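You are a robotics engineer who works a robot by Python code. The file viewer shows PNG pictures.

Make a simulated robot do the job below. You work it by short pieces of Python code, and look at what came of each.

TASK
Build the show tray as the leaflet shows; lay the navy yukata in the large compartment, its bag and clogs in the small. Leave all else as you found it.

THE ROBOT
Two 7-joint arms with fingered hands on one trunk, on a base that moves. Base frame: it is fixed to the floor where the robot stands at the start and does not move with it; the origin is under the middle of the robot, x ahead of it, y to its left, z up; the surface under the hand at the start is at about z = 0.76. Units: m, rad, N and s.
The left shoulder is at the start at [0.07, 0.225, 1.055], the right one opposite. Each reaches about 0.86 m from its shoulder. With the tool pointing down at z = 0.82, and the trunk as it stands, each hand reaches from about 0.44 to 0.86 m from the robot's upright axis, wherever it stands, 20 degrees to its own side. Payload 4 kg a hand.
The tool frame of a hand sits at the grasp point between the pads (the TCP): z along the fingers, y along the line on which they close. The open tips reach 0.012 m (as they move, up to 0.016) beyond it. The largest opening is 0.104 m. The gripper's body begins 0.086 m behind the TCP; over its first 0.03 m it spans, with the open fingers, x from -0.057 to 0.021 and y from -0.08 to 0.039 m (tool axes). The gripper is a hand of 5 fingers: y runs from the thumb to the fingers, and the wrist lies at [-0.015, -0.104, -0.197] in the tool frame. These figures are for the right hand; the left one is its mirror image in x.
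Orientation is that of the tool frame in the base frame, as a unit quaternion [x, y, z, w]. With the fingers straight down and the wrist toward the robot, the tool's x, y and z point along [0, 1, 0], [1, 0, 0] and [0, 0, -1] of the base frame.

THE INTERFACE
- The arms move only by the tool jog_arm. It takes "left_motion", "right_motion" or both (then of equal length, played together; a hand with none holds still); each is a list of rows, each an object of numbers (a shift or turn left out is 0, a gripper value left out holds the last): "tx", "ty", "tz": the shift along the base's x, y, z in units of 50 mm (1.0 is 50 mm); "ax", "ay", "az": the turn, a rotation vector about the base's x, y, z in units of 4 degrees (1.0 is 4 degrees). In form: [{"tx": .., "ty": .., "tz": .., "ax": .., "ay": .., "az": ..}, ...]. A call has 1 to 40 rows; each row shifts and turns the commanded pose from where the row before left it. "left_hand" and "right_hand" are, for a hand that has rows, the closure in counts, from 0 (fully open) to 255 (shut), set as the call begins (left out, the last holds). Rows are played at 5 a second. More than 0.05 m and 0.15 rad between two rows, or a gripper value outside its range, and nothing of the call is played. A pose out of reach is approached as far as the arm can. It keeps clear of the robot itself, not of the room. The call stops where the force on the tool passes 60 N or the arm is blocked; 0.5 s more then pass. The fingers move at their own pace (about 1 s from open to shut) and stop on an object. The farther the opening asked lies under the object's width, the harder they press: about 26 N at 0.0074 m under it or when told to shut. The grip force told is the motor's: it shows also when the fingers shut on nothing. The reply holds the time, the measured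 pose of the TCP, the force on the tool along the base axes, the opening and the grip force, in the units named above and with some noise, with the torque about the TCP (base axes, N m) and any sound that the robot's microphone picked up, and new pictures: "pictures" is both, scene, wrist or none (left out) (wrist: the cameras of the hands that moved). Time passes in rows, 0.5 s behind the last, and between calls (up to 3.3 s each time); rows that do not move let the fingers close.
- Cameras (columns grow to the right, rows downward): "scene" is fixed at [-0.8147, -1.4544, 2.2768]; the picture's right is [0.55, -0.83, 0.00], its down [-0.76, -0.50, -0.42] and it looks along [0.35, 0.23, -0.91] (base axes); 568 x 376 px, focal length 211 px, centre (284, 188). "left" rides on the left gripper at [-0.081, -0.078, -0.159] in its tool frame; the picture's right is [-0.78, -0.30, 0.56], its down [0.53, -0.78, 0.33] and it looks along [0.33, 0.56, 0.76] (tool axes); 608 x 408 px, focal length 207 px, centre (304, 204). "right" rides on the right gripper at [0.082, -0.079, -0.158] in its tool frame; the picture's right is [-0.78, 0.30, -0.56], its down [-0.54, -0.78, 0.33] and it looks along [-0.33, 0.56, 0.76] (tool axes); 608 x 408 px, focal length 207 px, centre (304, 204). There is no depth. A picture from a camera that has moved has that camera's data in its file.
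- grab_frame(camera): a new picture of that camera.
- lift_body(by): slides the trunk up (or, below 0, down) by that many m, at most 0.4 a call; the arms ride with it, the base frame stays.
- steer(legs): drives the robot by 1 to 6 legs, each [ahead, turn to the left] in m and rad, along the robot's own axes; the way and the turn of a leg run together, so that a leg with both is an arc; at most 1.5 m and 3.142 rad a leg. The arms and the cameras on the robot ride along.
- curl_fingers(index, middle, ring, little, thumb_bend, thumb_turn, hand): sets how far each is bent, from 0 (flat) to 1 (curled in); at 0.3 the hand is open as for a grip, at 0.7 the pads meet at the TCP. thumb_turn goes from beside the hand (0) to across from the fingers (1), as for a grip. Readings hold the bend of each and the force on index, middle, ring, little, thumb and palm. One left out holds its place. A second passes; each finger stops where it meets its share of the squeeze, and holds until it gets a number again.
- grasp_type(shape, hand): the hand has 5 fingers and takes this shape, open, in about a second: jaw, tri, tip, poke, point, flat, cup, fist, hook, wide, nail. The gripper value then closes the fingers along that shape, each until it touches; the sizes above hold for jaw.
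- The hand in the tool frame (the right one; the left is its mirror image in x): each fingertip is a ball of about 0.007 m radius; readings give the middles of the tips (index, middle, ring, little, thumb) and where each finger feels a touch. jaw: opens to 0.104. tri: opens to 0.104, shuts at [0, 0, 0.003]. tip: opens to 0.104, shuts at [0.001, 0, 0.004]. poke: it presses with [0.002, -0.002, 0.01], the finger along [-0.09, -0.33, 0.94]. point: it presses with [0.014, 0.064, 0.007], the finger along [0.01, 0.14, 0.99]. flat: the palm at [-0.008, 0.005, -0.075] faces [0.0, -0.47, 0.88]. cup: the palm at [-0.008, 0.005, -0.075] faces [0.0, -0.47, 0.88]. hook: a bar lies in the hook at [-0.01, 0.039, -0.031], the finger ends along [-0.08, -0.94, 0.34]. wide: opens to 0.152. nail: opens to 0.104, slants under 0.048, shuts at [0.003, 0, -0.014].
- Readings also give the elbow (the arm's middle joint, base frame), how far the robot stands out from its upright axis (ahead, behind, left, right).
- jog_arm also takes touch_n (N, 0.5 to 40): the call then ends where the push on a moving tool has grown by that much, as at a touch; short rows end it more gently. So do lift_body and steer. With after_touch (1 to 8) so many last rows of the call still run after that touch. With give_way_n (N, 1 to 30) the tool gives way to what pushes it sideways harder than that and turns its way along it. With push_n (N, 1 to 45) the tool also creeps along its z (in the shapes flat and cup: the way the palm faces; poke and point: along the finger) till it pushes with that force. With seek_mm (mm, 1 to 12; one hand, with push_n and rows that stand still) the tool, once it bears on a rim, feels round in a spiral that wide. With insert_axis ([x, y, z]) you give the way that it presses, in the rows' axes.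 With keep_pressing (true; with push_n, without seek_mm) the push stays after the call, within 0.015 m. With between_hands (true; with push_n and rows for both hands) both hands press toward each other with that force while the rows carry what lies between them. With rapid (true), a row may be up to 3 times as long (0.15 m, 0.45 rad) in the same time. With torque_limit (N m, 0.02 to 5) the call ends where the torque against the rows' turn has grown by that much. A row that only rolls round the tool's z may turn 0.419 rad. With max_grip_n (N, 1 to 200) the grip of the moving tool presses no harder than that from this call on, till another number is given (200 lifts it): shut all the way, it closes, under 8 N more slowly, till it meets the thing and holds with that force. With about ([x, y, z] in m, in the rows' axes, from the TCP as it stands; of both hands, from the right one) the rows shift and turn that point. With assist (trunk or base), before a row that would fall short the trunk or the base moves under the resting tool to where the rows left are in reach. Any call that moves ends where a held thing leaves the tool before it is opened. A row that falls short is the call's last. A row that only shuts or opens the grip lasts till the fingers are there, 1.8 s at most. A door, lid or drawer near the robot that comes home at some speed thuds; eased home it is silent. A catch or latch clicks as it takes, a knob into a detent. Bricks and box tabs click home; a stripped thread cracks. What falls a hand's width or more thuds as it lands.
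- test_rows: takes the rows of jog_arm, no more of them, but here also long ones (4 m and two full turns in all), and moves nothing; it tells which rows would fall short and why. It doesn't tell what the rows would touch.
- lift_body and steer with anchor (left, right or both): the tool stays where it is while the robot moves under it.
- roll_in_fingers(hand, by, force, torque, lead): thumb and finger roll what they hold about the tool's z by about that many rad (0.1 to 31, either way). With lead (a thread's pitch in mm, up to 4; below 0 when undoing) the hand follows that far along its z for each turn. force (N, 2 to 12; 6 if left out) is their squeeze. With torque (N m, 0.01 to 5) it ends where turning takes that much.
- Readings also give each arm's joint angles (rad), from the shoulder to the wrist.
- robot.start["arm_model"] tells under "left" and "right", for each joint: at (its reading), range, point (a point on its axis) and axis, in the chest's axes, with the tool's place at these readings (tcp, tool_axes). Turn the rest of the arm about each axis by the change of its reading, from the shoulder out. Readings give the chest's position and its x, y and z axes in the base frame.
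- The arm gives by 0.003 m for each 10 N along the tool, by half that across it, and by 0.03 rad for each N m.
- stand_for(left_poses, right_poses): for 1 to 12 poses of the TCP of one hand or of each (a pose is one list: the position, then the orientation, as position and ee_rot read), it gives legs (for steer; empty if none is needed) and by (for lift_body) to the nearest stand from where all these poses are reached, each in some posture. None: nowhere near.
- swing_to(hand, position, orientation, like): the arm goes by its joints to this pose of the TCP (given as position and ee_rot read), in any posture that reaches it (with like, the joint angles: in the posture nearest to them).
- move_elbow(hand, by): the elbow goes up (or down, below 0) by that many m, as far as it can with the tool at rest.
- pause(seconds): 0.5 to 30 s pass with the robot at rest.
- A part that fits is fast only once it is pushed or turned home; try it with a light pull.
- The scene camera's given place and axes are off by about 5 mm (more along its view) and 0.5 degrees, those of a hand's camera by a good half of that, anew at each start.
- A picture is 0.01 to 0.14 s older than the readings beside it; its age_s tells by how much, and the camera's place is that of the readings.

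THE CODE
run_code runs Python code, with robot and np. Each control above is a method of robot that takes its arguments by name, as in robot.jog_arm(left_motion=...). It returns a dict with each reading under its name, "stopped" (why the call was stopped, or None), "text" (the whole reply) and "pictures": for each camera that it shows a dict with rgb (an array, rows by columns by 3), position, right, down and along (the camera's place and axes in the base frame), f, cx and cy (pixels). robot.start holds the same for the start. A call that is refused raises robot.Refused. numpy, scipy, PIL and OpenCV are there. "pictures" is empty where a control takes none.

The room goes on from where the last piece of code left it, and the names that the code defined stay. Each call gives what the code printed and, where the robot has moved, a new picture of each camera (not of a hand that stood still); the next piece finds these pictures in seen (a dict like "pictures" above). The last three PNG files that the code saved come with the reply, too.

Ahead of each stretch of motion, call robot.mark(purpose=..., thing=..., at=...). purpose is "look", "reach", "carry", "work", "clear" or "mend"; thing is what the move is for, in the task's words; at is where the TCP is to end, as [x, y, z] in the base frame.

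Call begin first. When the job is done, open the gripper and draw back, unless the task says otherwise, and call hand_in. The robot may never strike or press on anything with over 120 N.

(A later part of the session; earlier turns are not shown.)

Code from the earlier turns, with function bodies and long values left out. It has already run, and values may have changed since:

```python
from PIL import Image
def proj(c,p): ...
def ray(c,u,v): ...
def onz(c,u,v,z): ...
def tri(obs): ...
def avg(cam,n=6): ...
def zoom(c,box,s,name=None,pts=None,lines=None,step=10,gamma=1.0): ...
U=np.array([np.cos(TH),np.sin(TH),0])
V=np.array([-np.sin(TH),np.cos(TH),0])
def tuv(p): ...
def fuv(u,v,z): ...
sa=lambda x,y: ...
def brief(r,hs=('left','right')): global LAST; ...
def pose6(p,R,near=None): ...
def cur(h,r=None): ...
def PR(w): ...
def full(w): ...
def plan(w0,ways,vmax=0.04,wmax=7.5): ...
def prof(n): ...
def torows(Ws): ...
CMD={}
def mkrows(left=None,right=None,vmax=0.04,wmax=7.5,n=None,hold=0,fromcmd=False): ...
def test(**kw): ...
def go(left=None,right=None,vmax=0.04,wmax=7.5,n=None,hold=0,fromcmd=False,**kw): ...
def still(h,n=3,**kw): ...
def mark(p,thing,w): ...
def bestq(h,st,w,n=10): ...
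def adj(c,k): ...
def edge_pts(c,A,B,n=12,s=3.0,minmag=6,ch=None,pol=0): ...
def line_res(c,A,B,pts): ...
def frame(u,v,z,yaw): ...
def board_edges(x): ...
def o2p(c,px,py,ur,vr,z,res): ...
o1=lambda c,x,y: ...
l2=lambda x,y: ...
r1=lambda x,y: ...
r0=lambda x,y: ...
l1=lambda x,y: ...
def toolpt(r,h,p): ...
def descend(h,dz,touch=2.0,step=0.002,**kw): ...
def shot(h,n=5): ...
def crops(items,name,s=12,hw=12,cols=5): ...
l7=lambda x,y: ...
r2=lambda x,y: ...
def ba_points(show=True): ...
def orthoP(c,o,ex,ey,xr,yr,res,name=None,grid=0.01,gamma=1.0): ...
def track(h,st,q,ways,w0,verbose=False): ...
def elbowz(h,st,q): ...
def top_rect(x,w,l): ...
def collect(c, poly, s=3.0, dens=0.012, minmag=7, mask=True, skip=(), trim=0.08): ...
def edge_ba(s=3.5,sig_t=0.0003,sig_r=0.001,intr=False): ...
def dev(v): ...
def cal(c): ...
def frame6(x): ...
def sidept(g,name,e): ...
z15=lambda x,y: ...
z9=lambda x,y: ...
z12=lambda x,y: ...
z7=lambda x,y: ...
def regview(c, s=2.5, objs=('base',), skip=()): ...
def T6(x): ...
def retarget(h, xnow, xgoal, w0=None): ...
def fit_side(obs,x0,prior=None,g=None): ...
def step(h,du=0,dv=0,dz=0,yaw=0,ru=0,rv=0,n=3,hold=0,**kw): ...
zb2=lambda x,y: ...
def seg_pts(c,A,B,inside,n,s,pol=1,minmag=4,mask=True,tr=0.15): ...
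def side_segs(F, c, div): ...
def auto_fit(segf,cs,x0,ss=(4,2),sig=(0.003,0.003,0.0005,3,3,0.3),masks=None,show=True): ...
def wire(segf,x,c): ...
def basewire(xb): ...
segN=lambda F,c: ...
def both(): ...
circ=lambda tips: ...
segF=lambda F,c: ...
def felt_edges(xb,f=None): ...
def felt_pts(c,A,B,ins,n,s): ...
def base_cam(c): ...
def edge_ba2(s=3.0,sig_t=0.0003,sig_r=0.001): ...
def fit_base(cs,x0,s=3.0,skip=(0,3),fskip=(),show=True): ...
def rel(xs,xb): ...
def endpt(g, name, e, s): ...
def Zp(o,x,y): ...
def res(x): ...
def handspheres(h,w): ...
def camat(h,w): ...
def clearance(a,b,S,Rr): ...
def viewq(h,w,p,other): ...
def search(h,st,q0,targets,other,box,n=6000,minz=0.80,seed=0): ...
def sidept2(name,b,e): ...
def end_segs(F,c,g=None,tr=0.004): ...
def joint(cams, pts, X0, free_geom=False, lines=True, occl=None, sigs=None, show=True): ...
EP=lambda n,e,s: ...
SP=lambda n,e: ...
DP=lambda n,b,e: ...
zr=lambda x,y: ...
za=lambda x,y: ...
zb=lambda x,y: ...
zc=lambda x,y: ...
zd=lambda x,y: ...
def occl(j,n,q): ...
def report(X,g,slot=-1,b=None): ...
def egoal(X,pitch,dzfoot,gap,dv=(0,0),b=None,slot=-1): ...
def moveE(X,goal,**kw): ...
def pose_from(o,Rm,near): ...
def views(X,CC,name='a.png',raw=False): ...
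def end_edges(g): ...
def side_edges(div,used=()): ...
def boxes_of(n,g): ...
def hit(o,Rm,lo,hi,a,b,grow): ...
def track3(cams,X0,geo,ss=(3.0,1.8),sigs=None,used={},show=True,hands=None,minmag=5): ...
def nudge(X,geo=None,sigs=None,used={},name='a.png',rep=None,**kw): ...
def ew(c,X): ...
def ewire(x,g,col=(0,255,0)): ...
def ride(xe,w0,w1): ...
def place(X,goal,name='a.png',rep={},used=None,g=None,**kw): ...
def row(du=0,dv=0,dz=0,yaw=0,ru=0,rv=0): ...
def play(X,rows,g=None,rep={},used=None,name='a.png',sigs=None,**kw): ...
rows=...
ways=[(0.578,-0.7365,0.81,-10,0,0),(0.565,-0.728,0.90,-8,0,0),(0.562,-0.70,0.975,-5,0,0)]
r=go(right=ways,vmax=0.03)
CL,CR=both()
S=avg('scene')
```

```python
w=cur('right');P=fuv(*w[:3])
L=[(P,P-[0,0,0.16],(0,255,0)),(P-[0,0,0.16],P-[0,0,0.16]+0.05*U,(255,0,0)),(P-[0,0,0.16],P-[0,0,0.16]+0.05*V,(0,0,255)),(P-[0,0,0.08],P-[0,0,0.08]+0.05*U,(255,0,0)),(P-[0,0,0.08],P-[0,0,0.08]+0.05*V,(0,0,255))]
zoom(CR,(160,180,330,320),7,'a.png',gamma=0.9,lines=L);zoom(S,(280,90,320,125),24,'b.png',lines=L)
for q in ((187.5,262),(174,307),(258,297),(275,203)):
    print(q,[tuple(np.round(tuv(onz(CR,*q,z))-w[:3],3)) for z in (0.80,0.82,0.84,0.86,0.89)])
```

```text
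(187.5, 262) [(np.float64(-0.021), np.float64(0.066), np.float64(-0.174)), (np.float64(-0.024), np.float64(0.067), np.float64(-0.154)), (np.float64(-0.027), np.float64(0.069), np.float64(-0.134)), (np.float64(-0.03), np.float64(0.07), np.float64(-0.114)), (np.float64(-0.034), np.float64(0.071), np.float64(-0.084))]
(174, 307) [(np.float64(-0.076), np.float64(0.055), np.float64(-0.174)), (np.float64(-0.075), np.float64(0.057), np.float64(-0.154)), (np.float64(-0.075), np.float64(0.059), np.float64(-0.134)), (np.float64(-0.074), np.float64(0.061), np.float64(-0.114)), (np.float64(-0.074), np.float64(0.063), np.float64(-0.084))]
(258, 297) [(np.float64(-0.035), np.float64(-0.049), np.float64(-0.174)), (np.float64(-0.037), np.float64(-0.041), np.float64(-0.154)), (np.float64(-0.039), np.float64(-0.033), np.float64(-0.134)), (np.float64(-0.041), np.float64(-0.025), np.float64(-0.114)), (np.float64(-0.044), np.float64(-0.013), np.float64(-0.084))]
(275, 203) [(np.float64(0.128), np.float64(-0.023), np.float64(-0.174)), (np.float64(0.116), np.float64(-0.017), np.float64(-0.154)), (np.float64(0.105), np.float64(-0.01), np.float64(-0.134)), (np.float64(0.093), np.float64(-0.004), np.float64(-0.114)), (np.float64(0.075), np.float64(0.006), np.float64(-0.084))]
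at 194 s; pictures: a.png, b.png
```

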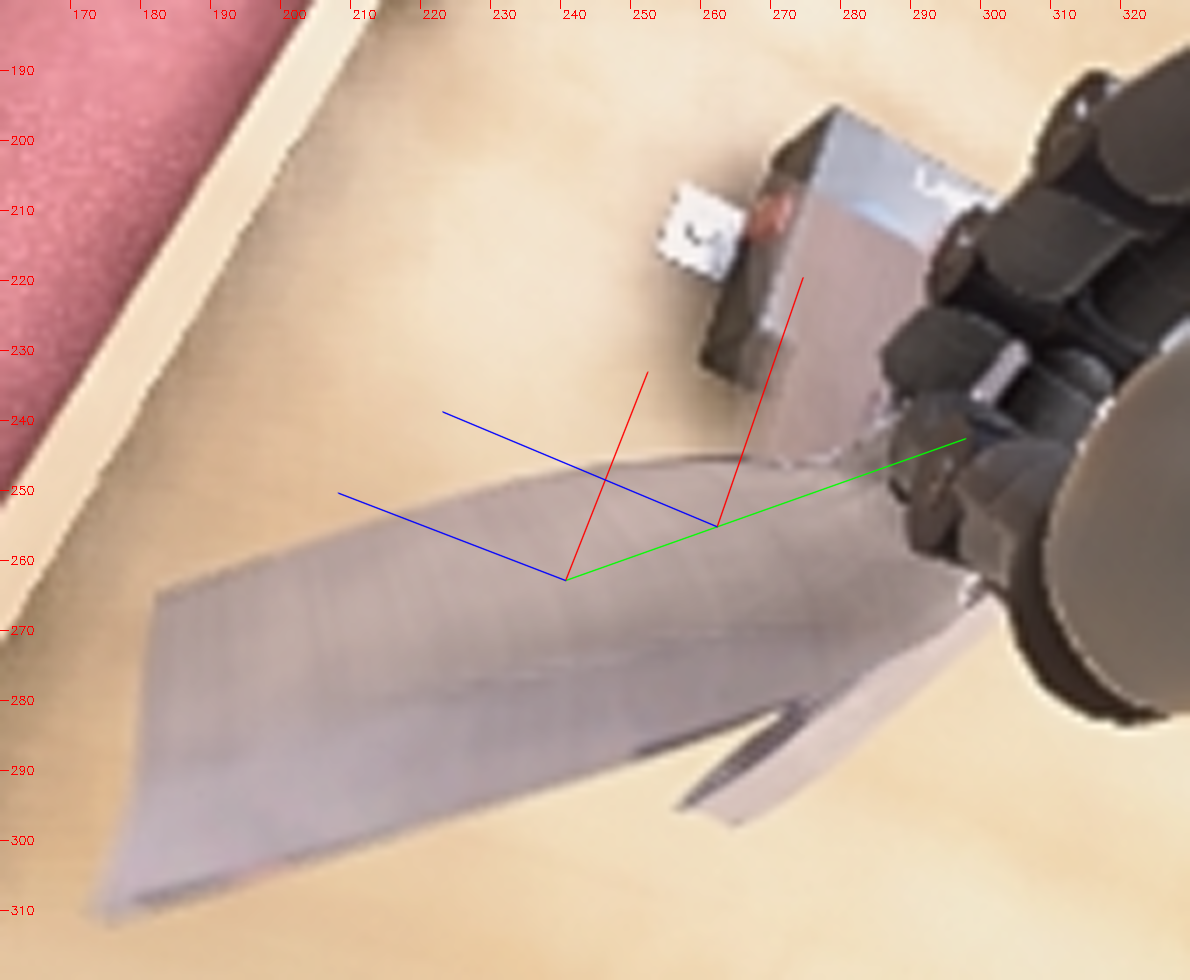

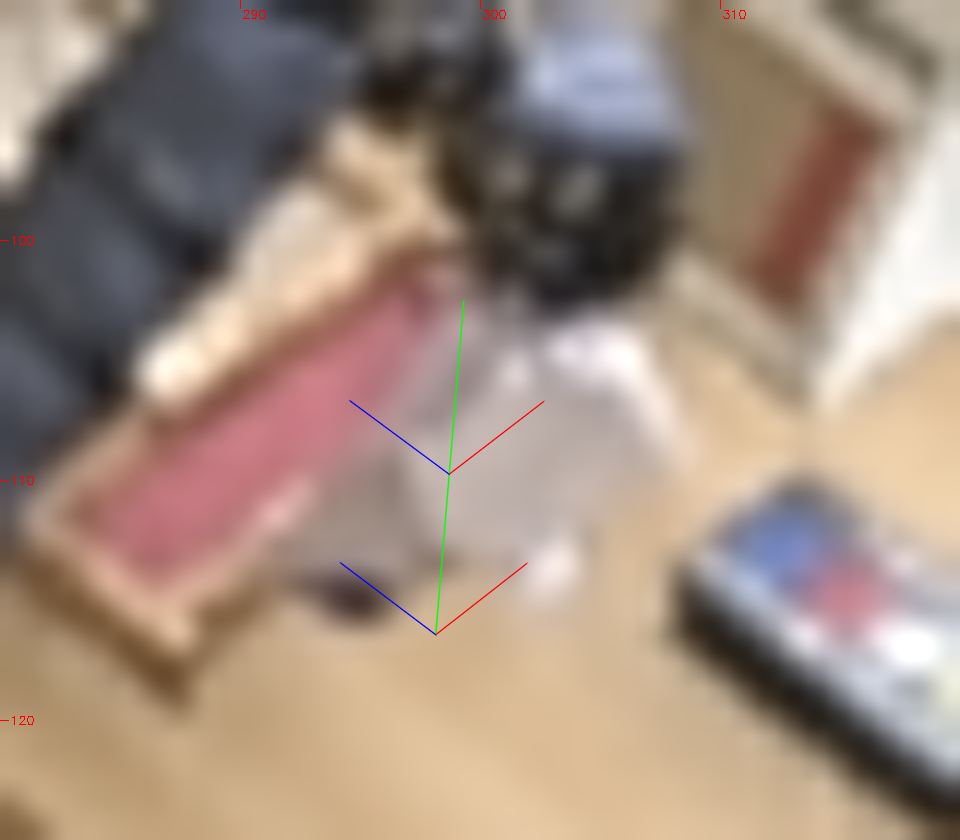

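```python
fr=[shot('right',1) for i in range(4)]
Image.fromarray(np.vstack([np.hstack([zoom(cal(f),(160,180,340,350),3,gamma=0.9,lines=L) for f in fr[i:i+2]]) for i in (0,2)])).save('a.png')
S=avg('scene'); zoom(S,(280,90,320,125),24,'b.png',lines=L)
```

```text
at 195 s; pictures: a.png, b.png
```

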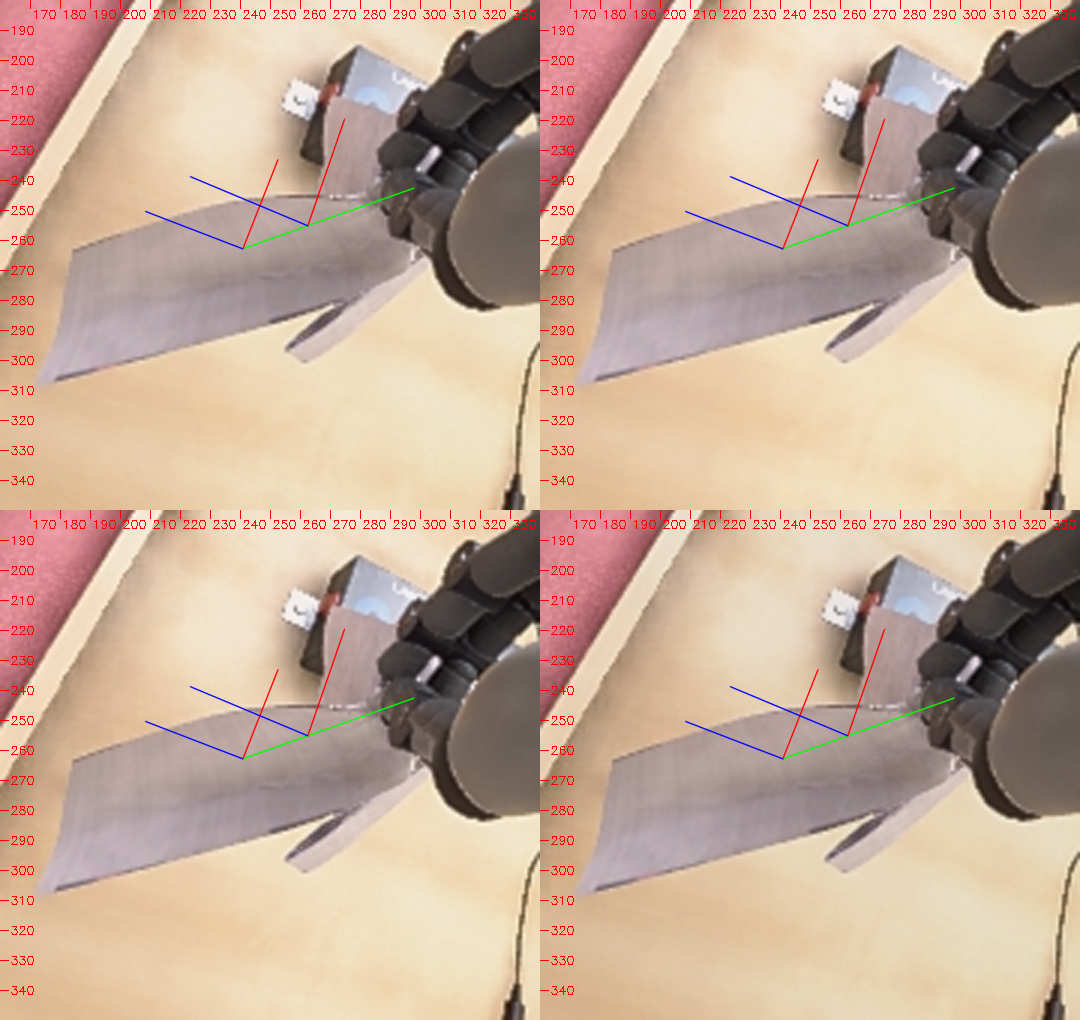

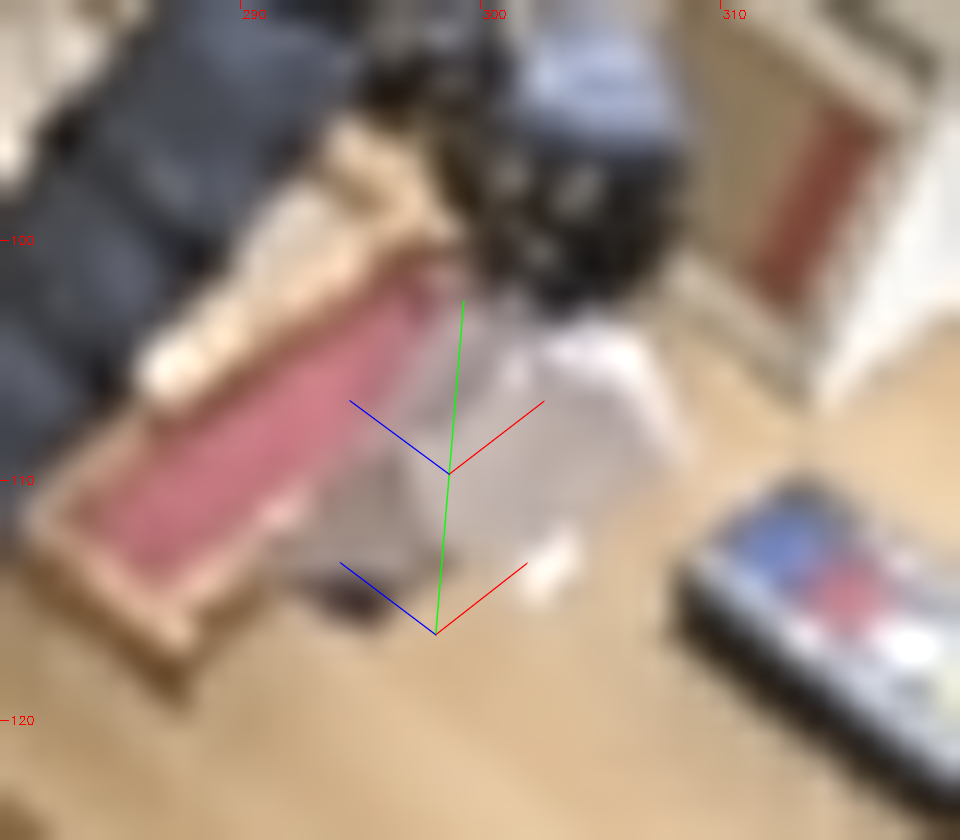

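```python
ways=[(0.572,-0.56,0.98,20,0,0),(0.585,-0.43,0.965,42,0,0),(0.587,-0.413,0.945,45,0,0)]
test(right=ways+[(0.60,-0.413,0.90,45,0,0),(0.64,-0.413,0.83,45,0,0),(0.651,-0.413,0.785,45,0,0)])
HL=handspheres('left',cur('left'))
for w_ in ways: 
    HR=handspheres('right',np.array(w_));print((np.linalg.norm(HR[0][:,None]-HL[0][None],axis=2)-HR[1][:,None]-HL[1][None]).min())
r=go(right=ways,vmax=0.03,wmax=5)
```

```text
15 rows: every row is in reach
right fingertips at the last pose, as now bent (base frame): [[0.557, -0.528, 0.781], [0.565, -0.543, 0.783], [0.571, -0.558, 0.785], [0.582, -0.569, 0.797], [0.551, -0.538, 0.785]]
0.32914000562453566
0.19509970477526775
0.1720484694082771
t 198.2 stopped: None
  right uvz [ 0.5864 -0.412   0.9451] yaw 45.2 zax [ 0.001 -0.002 -1.   ] F [-0.3  0.4 -0.1] M [-0.01 -0.01 -0.01] gap 0.0009 grip 15.5 ff [0.0, 0.0, 0.0, 0.1, 0.1, 0.1]
  > right joints allow a turn about the tool's z of: [2.793, -1.222]
at 198 s; pictures: scene, right
```

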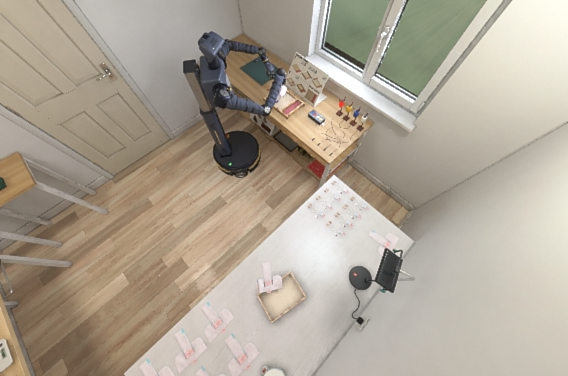

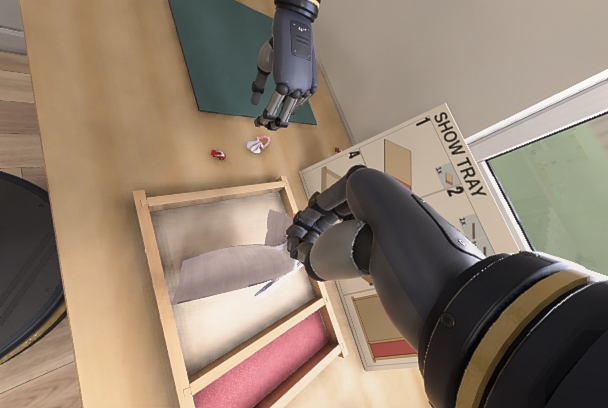

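```python
CL,CR=both()
def box(z,u0=0.4927,u1=0.703,v0=-0.5186,v1=-0.3067,col=(0,255,0)):
    Q=[fuv(u0,v0,z),fuv(u1,v0,z),fuv(u1,v1,z),fuv(u0,v1,z)];return [(Q[i],Q[(i+1)%4],col) for i in range(4)]
zoom(CL,(230,0,460,200),5,'a.png',gamma=1.3,lines=box(0.7697));zoom(CR,(125,165,355,385),5,'b.png',gamma=0.9,lines=box(0.7697));
```

```text
at 200 s; pictures: a.png, b.png
```

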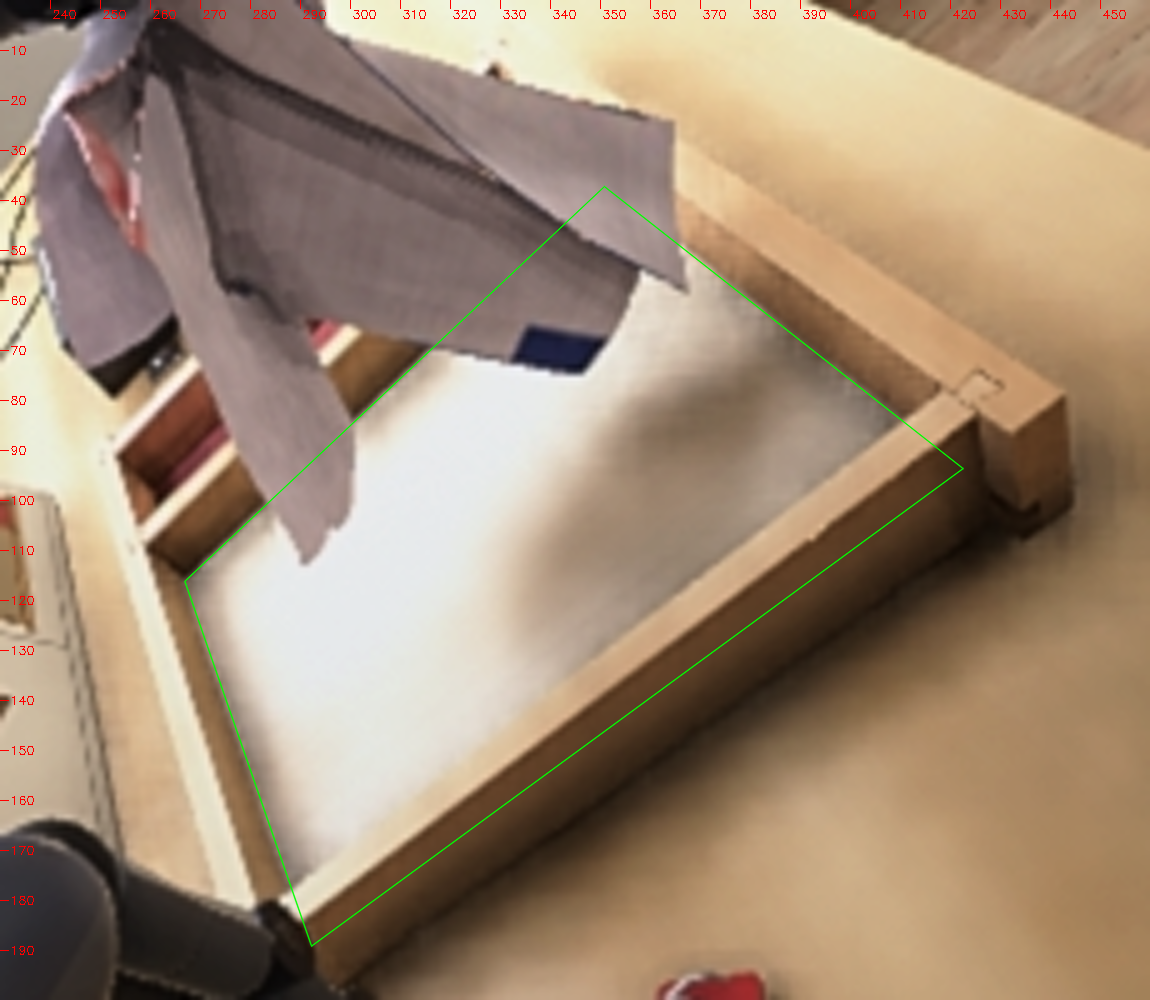

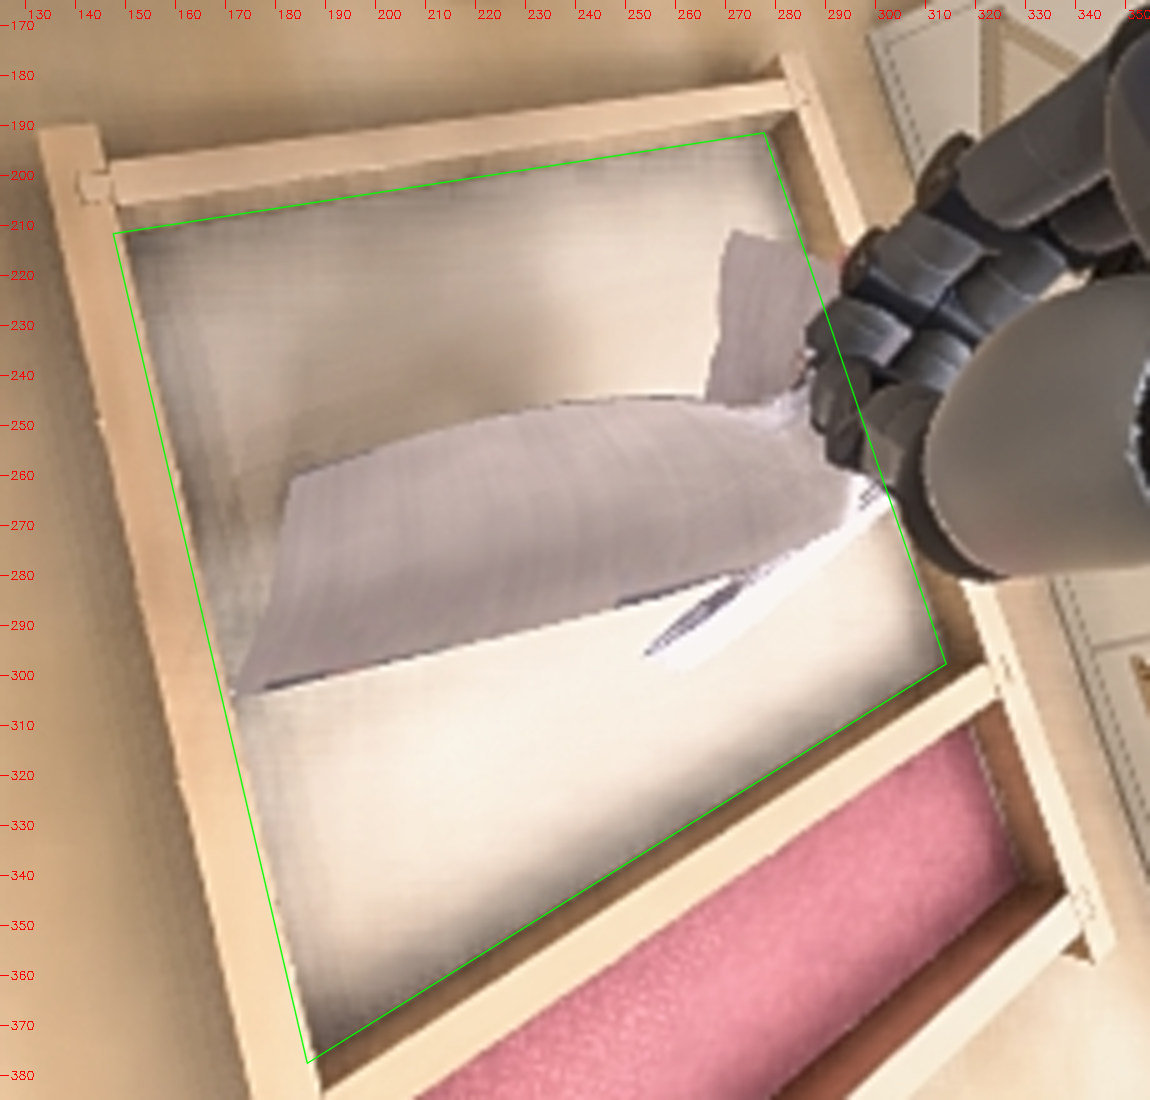

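```python
w=cur('right');print(w)
for nm,a,b in (('hem L',(367.5,58.5),(183.5,260.5)),('hem R',(364.5,24.5),(171,304)),('sleeve L',(291,113),(271.5,211)),('sleeve R',(252,79),(262,299))):
    p,e=tri([(CL,*a),(CR,*b)]);print(nm,tuv(p).round(4),(tuv(p)-w[:3]).round(3),e)
P=fuv(*w[:3])
for nm,q in (('navy corner',(346.5,74.5)),('navy panel top corner',(357.5,55)),('sleeve L tip',(291,113)),('sleeve L low',(300,100)),('collar',(243,22)),('sleeve R',(252,79)),('sleeve R2',(265,63))):
    print(nm);d=ray(CL,*q)
    for v_ in (-0.35,-0.38,-0.41,-0.44,-0.47):
        o=tuv(CL['position']);dd=tuv(d);t=(v_-o[1])/dd[1];p=o+t*dd;print('   ',p.round(3),'dist',np.linalg.norm(p-w[:3]).round(3),'in right cam',proj(CR,fuv(*p)).round(0))
```

```text
[ 0.5864 -0.412   0.9451 45.183   0.0466 -0.1553]
hem L [ 0.5149 -0.3866  0.8035] [-0.072  0.025 -0.142] [array([ 0., -0.]), array([ 0., -0.])]
hem R [ 0.492  -0.4289  0.8184] [-0.094 -0.017 -0.127] [array([-0.,  0.]), array([-0.,  0.])]
sleeve L [ 0.6344 -0.3567  0.8382] [ 0.048  0.055 -0.107] [array([-0.3,  0.1]), array([-0.3,  0.1])]
sleeve R [ 0.6224 -0.4634  0.8476] [ 0.036 -0.051 -0.098] [array([ 23.7, -11. ]), array([ 29.3, -14.3])]
navy corner
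    [ 0.553 -0.35   0.831] dist 0.134 in right cam [212. 220.]
    [ 0.548 -0.38   0.811] dist 0.143 in right cam [211. 246.]
    [ 0.543 -0.41   0.791] dist 0.16 in right cam [210. 271.]
    [ 0.539 -0.44   0.771] dist 0.183 in right cam [209. 295.]
    [ 0.534 -0.47   0.751] dist 0.21 in right cam [209. 317.]
navy panel top corner
    [ 0.533 -0.35   0.84 ] dist 0.133 in right cam [197. 221.]
    [ 0.526 -0.38   0.822] dist 0.141 in right cam [194. 250.]
    [ 0.519 -0.41   0.803] dist 0.158 in right cam [192. 278.]
    [ 0.512 -0.44   0.784] dist 0.18 in right cam [190. 304.]
    [ 0.505 -0.47   0.765] dist 0.206 in right cam [187. 330.]
sleeve L tip
    [ 0.633 -0.35   0.842] dist 0.129 in right cam [270. 206.]
    [ 0.638 -0.38   0.823] dist 0.136 in right cam [274. 228.]
    [ 0.643 -0.41   0.805] dist 0.151 in right cam [277. 247.]
    [ 0.648 -0.44   0.786] dist 0.173 in right cam [280. 266.]
    [ 0.653 -0.47   0.767] dist 0.198 in right cam [283. 283.]
sleeve L low
    [ 0.614 -0.35   0.847] dist 0.119 in right cam [260. 207.]
    [ 0.617 -0.38   0.829] dist 0.124 in right cam [263. 230.]
    [ 0.619 -0.41   0.811] dist 0.138 in right cam [266. 251.]
    [ 0.622 -0.44   0.793] dist 0.159 in right cam [268. 271.]
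    [ 0.625 -0.47   0.775] dist 0.184 in right cam [271. 290.]
collar
    [ 0.61  -0.35   0.942] dist 0.066 in right cam [293. 180.]
    [ 0.612 -0.38   0.935] dist 0.042 in right cam [301. 208.]
    [ 0.615 -0.41   0.928] dist 0.033 in right cam [308. 236.]
    [ 0.617 -0.44   0.922] dist 0.048 in right cam [316. 263.]
    [ 0.619 -0.47   0.915] dist 0.073 in right cam [323. 290.]
sleeve R
    [ 0.639 -0.35   0.904] dist 0.091 in right cam [296. 190.]
    [ 0.645 -0.38   0.893] dist 0.085 in right cam [302. 214.]
    [ 0.651 -0.41   0.882] dist 0.091 in right cam [308. 236.]
    [ 0.657 -0.44   0.87 ] dist 0.106 in right cam [314. 257.]
    [ 0.663 -0.47   0.859] dist 0.129 in right cam [319. 277.]
sleeve R2
    [ 0.618 -0.35   0.905] dist 0.08 in right cam [283. 192.]
    [ 0.621 -0.38   0.894] dist 0.069 in right cam [288. 217.]
    [ 0.625 -0.41   0.883] dist 0.073 in right cam [293. 241.]
    [ 0.628 -0.44   0.872] dist 0.088 in right cam [299. 264.]
    [ 0.631 -0.47   0.861] dist 0.111 in right cam [303. 287.]
at 200 s; pictures: none, as the robot has not moved
```

```python
arc=lambda ph,v=-0.412,yaw=45:(0.503+0.146*np.cos(np.radians(ph)),v,0.784+0.146*np.sin(np.radians(ph)),yaw,0,0)
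r=go(right=[(0.556,-0.412,0.94,45,0,0),(0.548,-0.412,0.927,45,0,0)],vmax=0.014)
r=go(right=[arc(62),arc(52),arc(41)],vmax=0.016)
CL,CR=both()
zoom(CL,(230,0,460,200),5,'a.png',gamma=1.3,lines=box(0.7697));zoom(CR,(100,140,380,400),4,'b.png',gamma=1.1,lines=box(0.7697));
```

```text
t 201.2 stopped: None
  right uvz [ 0.5476 -0.4137  0.9275] yaw 44.6 zax [-0.005  0.004 -1.   ] F [-1.2 -0.5 -0.1] M [-0.02  0.02  0.03] gap 0.0009 grip 15.3 ff [0.0, 0.1, 0.1, 0.0, 0.1, 0.1]
  > right joints allow a turn about the tool's z of: [1.571, -2.094]
t 203.1 stopped: None
  right uvz [ 0.6151 -0.4123  0.8789] yaw 45.1 zax [ 0.001 -0.004 -1.   ] F [ 0.3  0.4 -0.4] M [-0.02 -0.05  0.01] gap 0.0009 grip 15.4 ff [0.0, 0.0, 0.0, 0.0, 0.1, 0.0]
  > right joints allow a turn about the tool's z of: [1.745, -0.873]
at 203 s; pictures: scene, right, a.png, b.png
```

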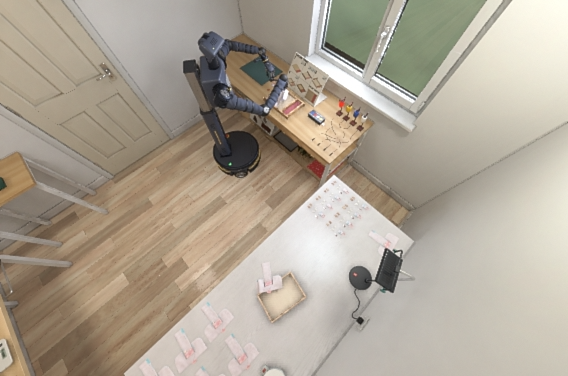

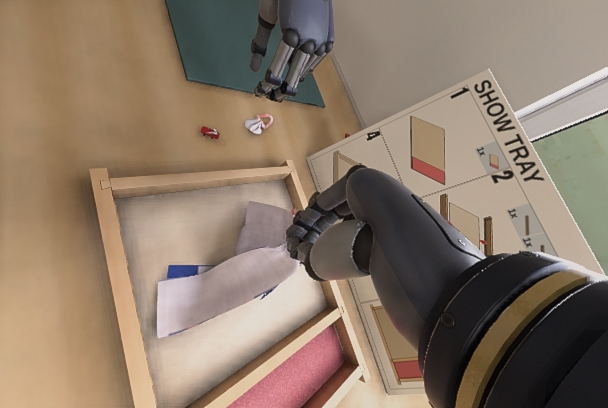

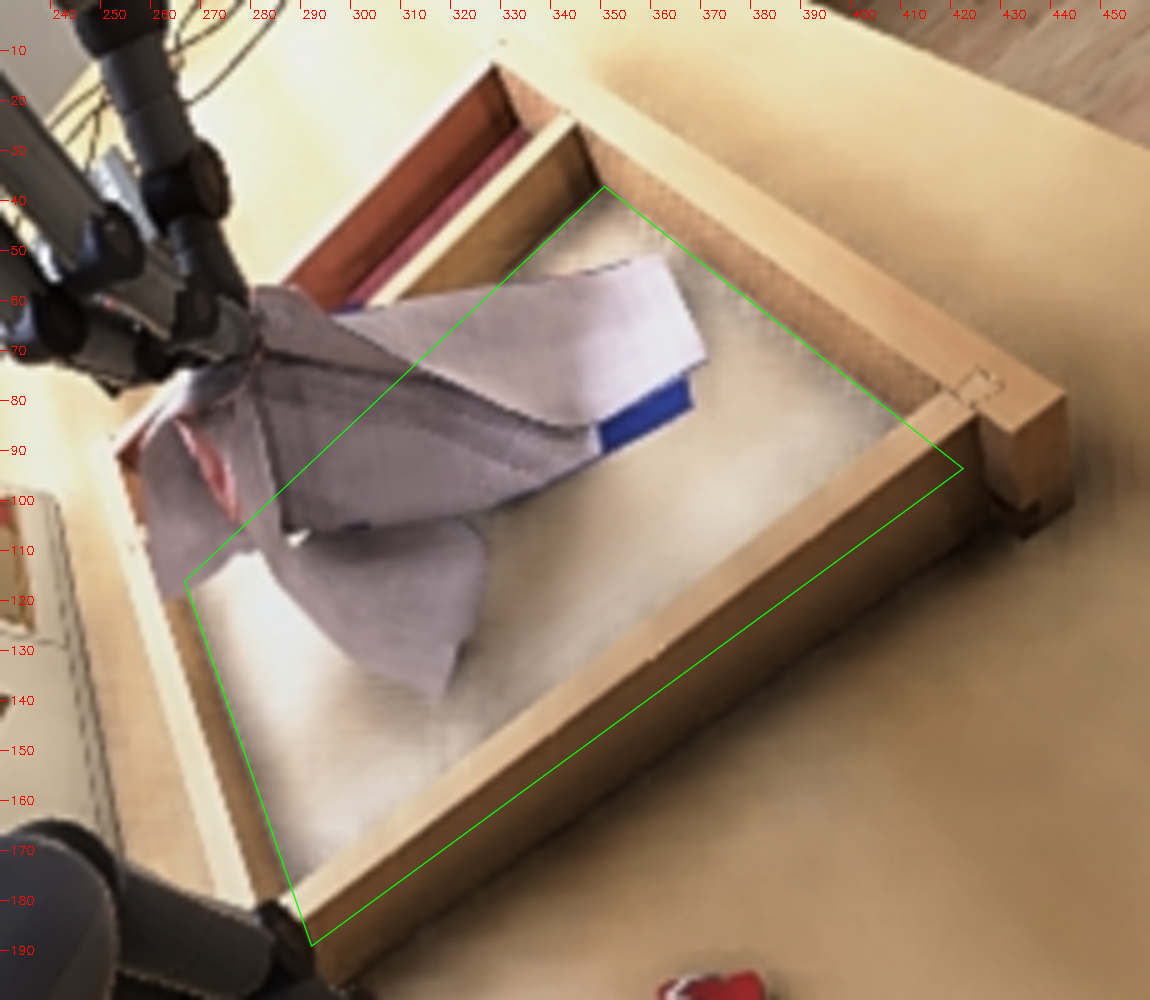

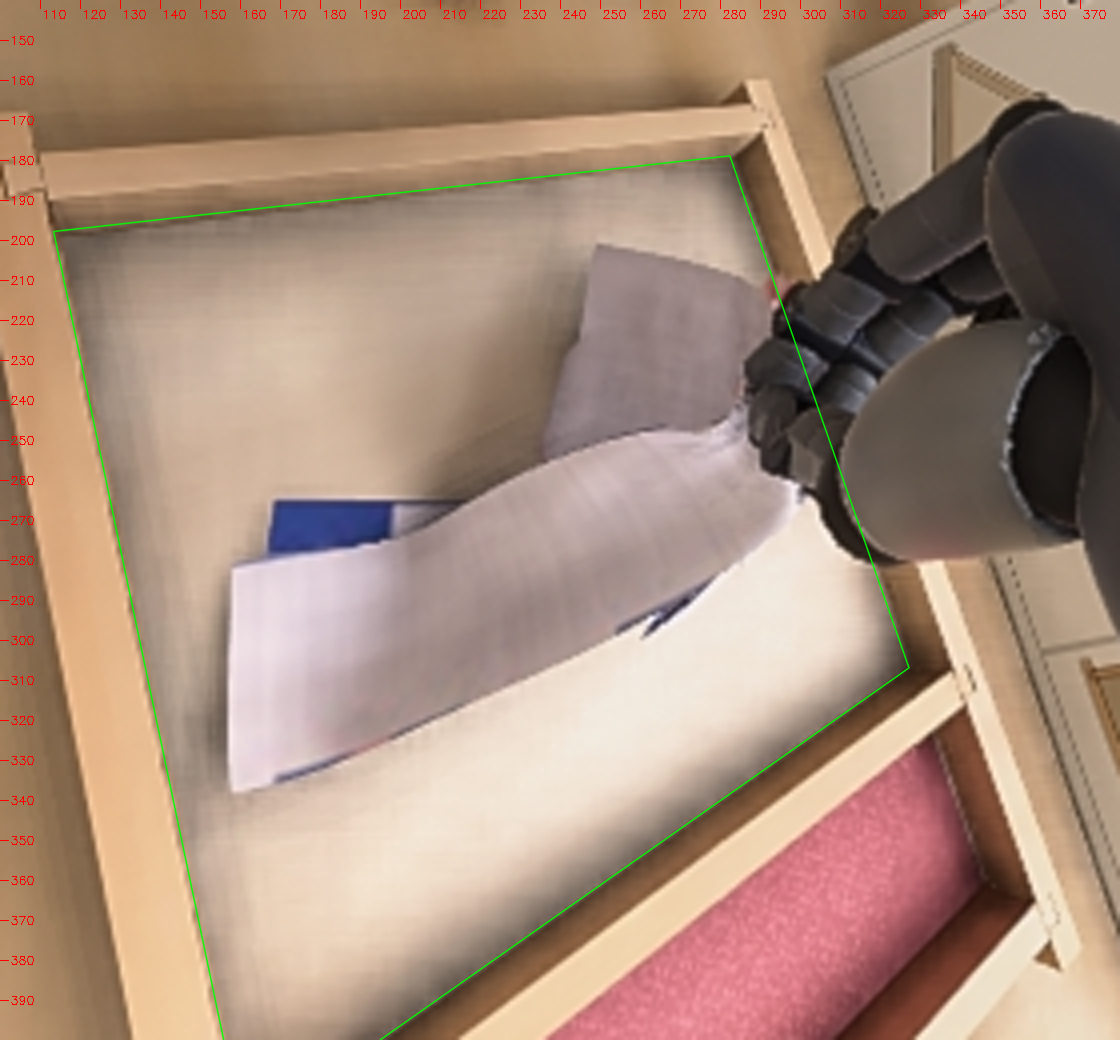

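```python
w=cur('right');print(w)
for nm,a,b in (('hem L',(371,71.5),(158,282)),('hem R',(362,51),(157.5,338)),('navy',(368.5,81.5),(168.5,265)),('navy top',(350.5,90.5),(198,265.5)),('sleeve L',(318,139.5),(249.5,201)),('sleeve L2',(327,110),(236,255)),('collar',(266,83),(296,210))):
    p,e=tri([(CL,*a),(CR,*b)]);print(nm,tuv(p).round(4),(tuv(p)-w[:3]).round(3),e)
for nm,q in (('sleeve R tip',(263,119.5)),('sleeve R low',(280,110)),('armpit',(287,107))):
    print(nm);d=ray(CL,*q)
    for v_ in (-0.38,-0.41,-0.44,-0.47,-0.5):
        o=tuv(CL['position']);dd=tuv(d);t=(v_-o[1])/dd[1];p=o+t*dd;print('   ',p.round(3),'dist',np.linalg.norm(p-w[:3]).round(3),'in right cam',proj(CR,fuv(*p)).round(0))
print([tuv(onz(CR,261,299,z)).round(3) for z in (0.772,0.79,0.81)])
S=avg('scene');zoom(S,(258,75,308,120),18,'b.png',gamma=1.2);zoom(CL,(245,50,345,150),10,'a.png',gamma=1.0);
```

```text
[ 0.6151 -0.4123  0.8789 45.0823  0.1472 -0.2097]
hem L [ 0.5125 -0.4023  0.772 ] [-0.103  0.01  -0.107] [array([-0.,  0.]), array([-0.1,  0. ])]
hem R [ 0.5022 -0.4505  0.7773] [-0.113 -0.038 -0.102] [array([-0.5,  0.3]), array([-1.1,  0.2])]
navy [ 0.5242 -0.3889  0.7712] [-0.091  0.023 -0.108] [array([-0.1,  0.1]), array([-0.2,  0. ])]
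navy top [ 0.5504 -0.3991  0.7719] [-0.065  0.013 -0.107] [array([-0.1,  0.1]), array([-0.2,  0. ])]
sleeve L [ 0.6273 -0.3396  0.7869] [ 0.012  0.073 -0.092] [array([ 0.5, -0.1]), array([ 0.6, -0. ])]
sleeve L2 [ 0.5949 -0.4016  0.7703] [-0.02   0.011 -0.109] [array([ 0.1, -0. ]), array([ 0.1, -0. ])]
collar [ 0.6333 -0.3817  0.8748] [ 0.018  0.031 -0.004] [array([ 2.9, -0.2]), array([ 3.5, -0.8])]
sleeve R tip
    [ 0.673 -0.38   0.846] dist 0.075 in right cam [311. 209.]
    [ 0.682 -0.41   0.829] dist 0.084 in right cam [316. 233.]
    [ 0.691 -0.44   0.813] dist 0.104 in right cam [321. 255.]
    [ 0.7   -0.47   0.797] dist 0.131 in right cam [326. 275.]
    [ 0.709 -0.5    0.78 ] dist 0.162 in right cam [330. 293.]
sleeve R low
    [ 0.646 -0.38   0.839] dist 0.06 in right cam [291. 215.]
    [ 0.652 -0.41   0.821] dist 0.068 in right cam [295. 241.]
    [ 0.658 -0.44   0.804] dist 0.09 in right cam [300. 264.]
    [ 0.664 -0.47   0.787] dist 0.119 in right cam [303. 285.]
    [ 0.67 -0.5   0.77] dist 0.15 in right cam [307. 305.]
armpit
    [ 0.636 -0.38   0.835] dist 0.059 in right cam [282. 218.]
    [ 0.641 -0.41   0.817] dist 0.067 in right cam [286. 244.]
    [ 0.646 -0.44   0.8  ] dist 0.089 in right cam [290. 268.]
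    [ 0.651 -0.47   0.782] dist 0.118 in right cam [294. 290.]
    [ 0.656 -0.5    0.765] dist 0.15 in right cam [297. 310.]
[array([ 0.608, -0.463,  0.772]), array([ 0.601, -0.46 ,  0.79 ]), array([ 0.594, -0.456,  0.81 ])]
at 204 s; pictures: b.png, a.png
```

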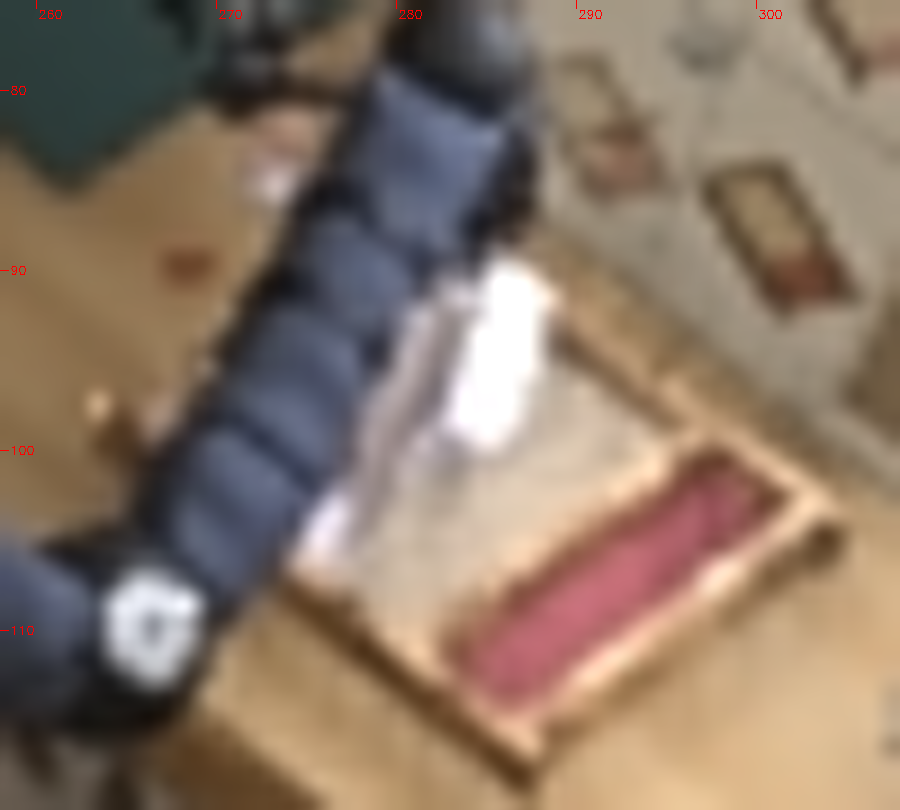

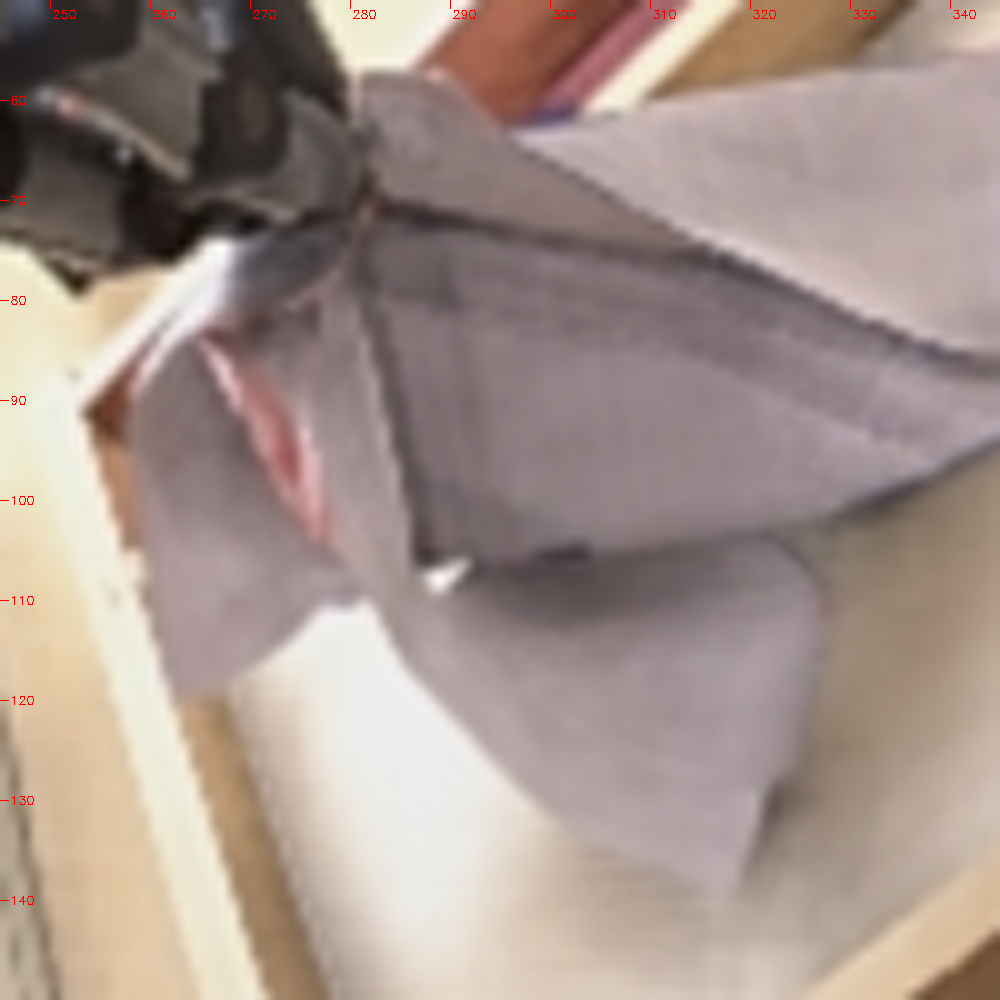

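```python
r=go(right=[(0.621,-0.407,0.860,22,0,0),(0.630,-0.392,0.836,8,0,0)],vmax=0.012,wmax=5)
CL,CR=both()
zoom(CL,(230,20,430,200),5,'a.png',gamma=1.3,lines=box(0.7697));zoom(CR,(60,110,400,408),4,'b.png',gamma=1.1,lines=box(0.7697));S=avg('scene');zoom(S,(258,75,308,120),18,'c.png',gamma=1.2);
```

```text
t 205.9 stopped: None
  right uvz [ 0.629  -0.3907  0.8361] yaw 8.0 zax [ 0.004 -0.001 -1.   ] F [ 0.6 -0.2  0.1] M [ 0.02  0.   -0.03] gap 0.0009 grip 14.7 ff [0.0, 0.0, 0.0, 0.0, 0.0, 0.0]
  > right joints allow a turn about the tool's z of: [0.873, -1.396]
at 208 s; pictures: scene, right, a.png, b.png, c.png
```

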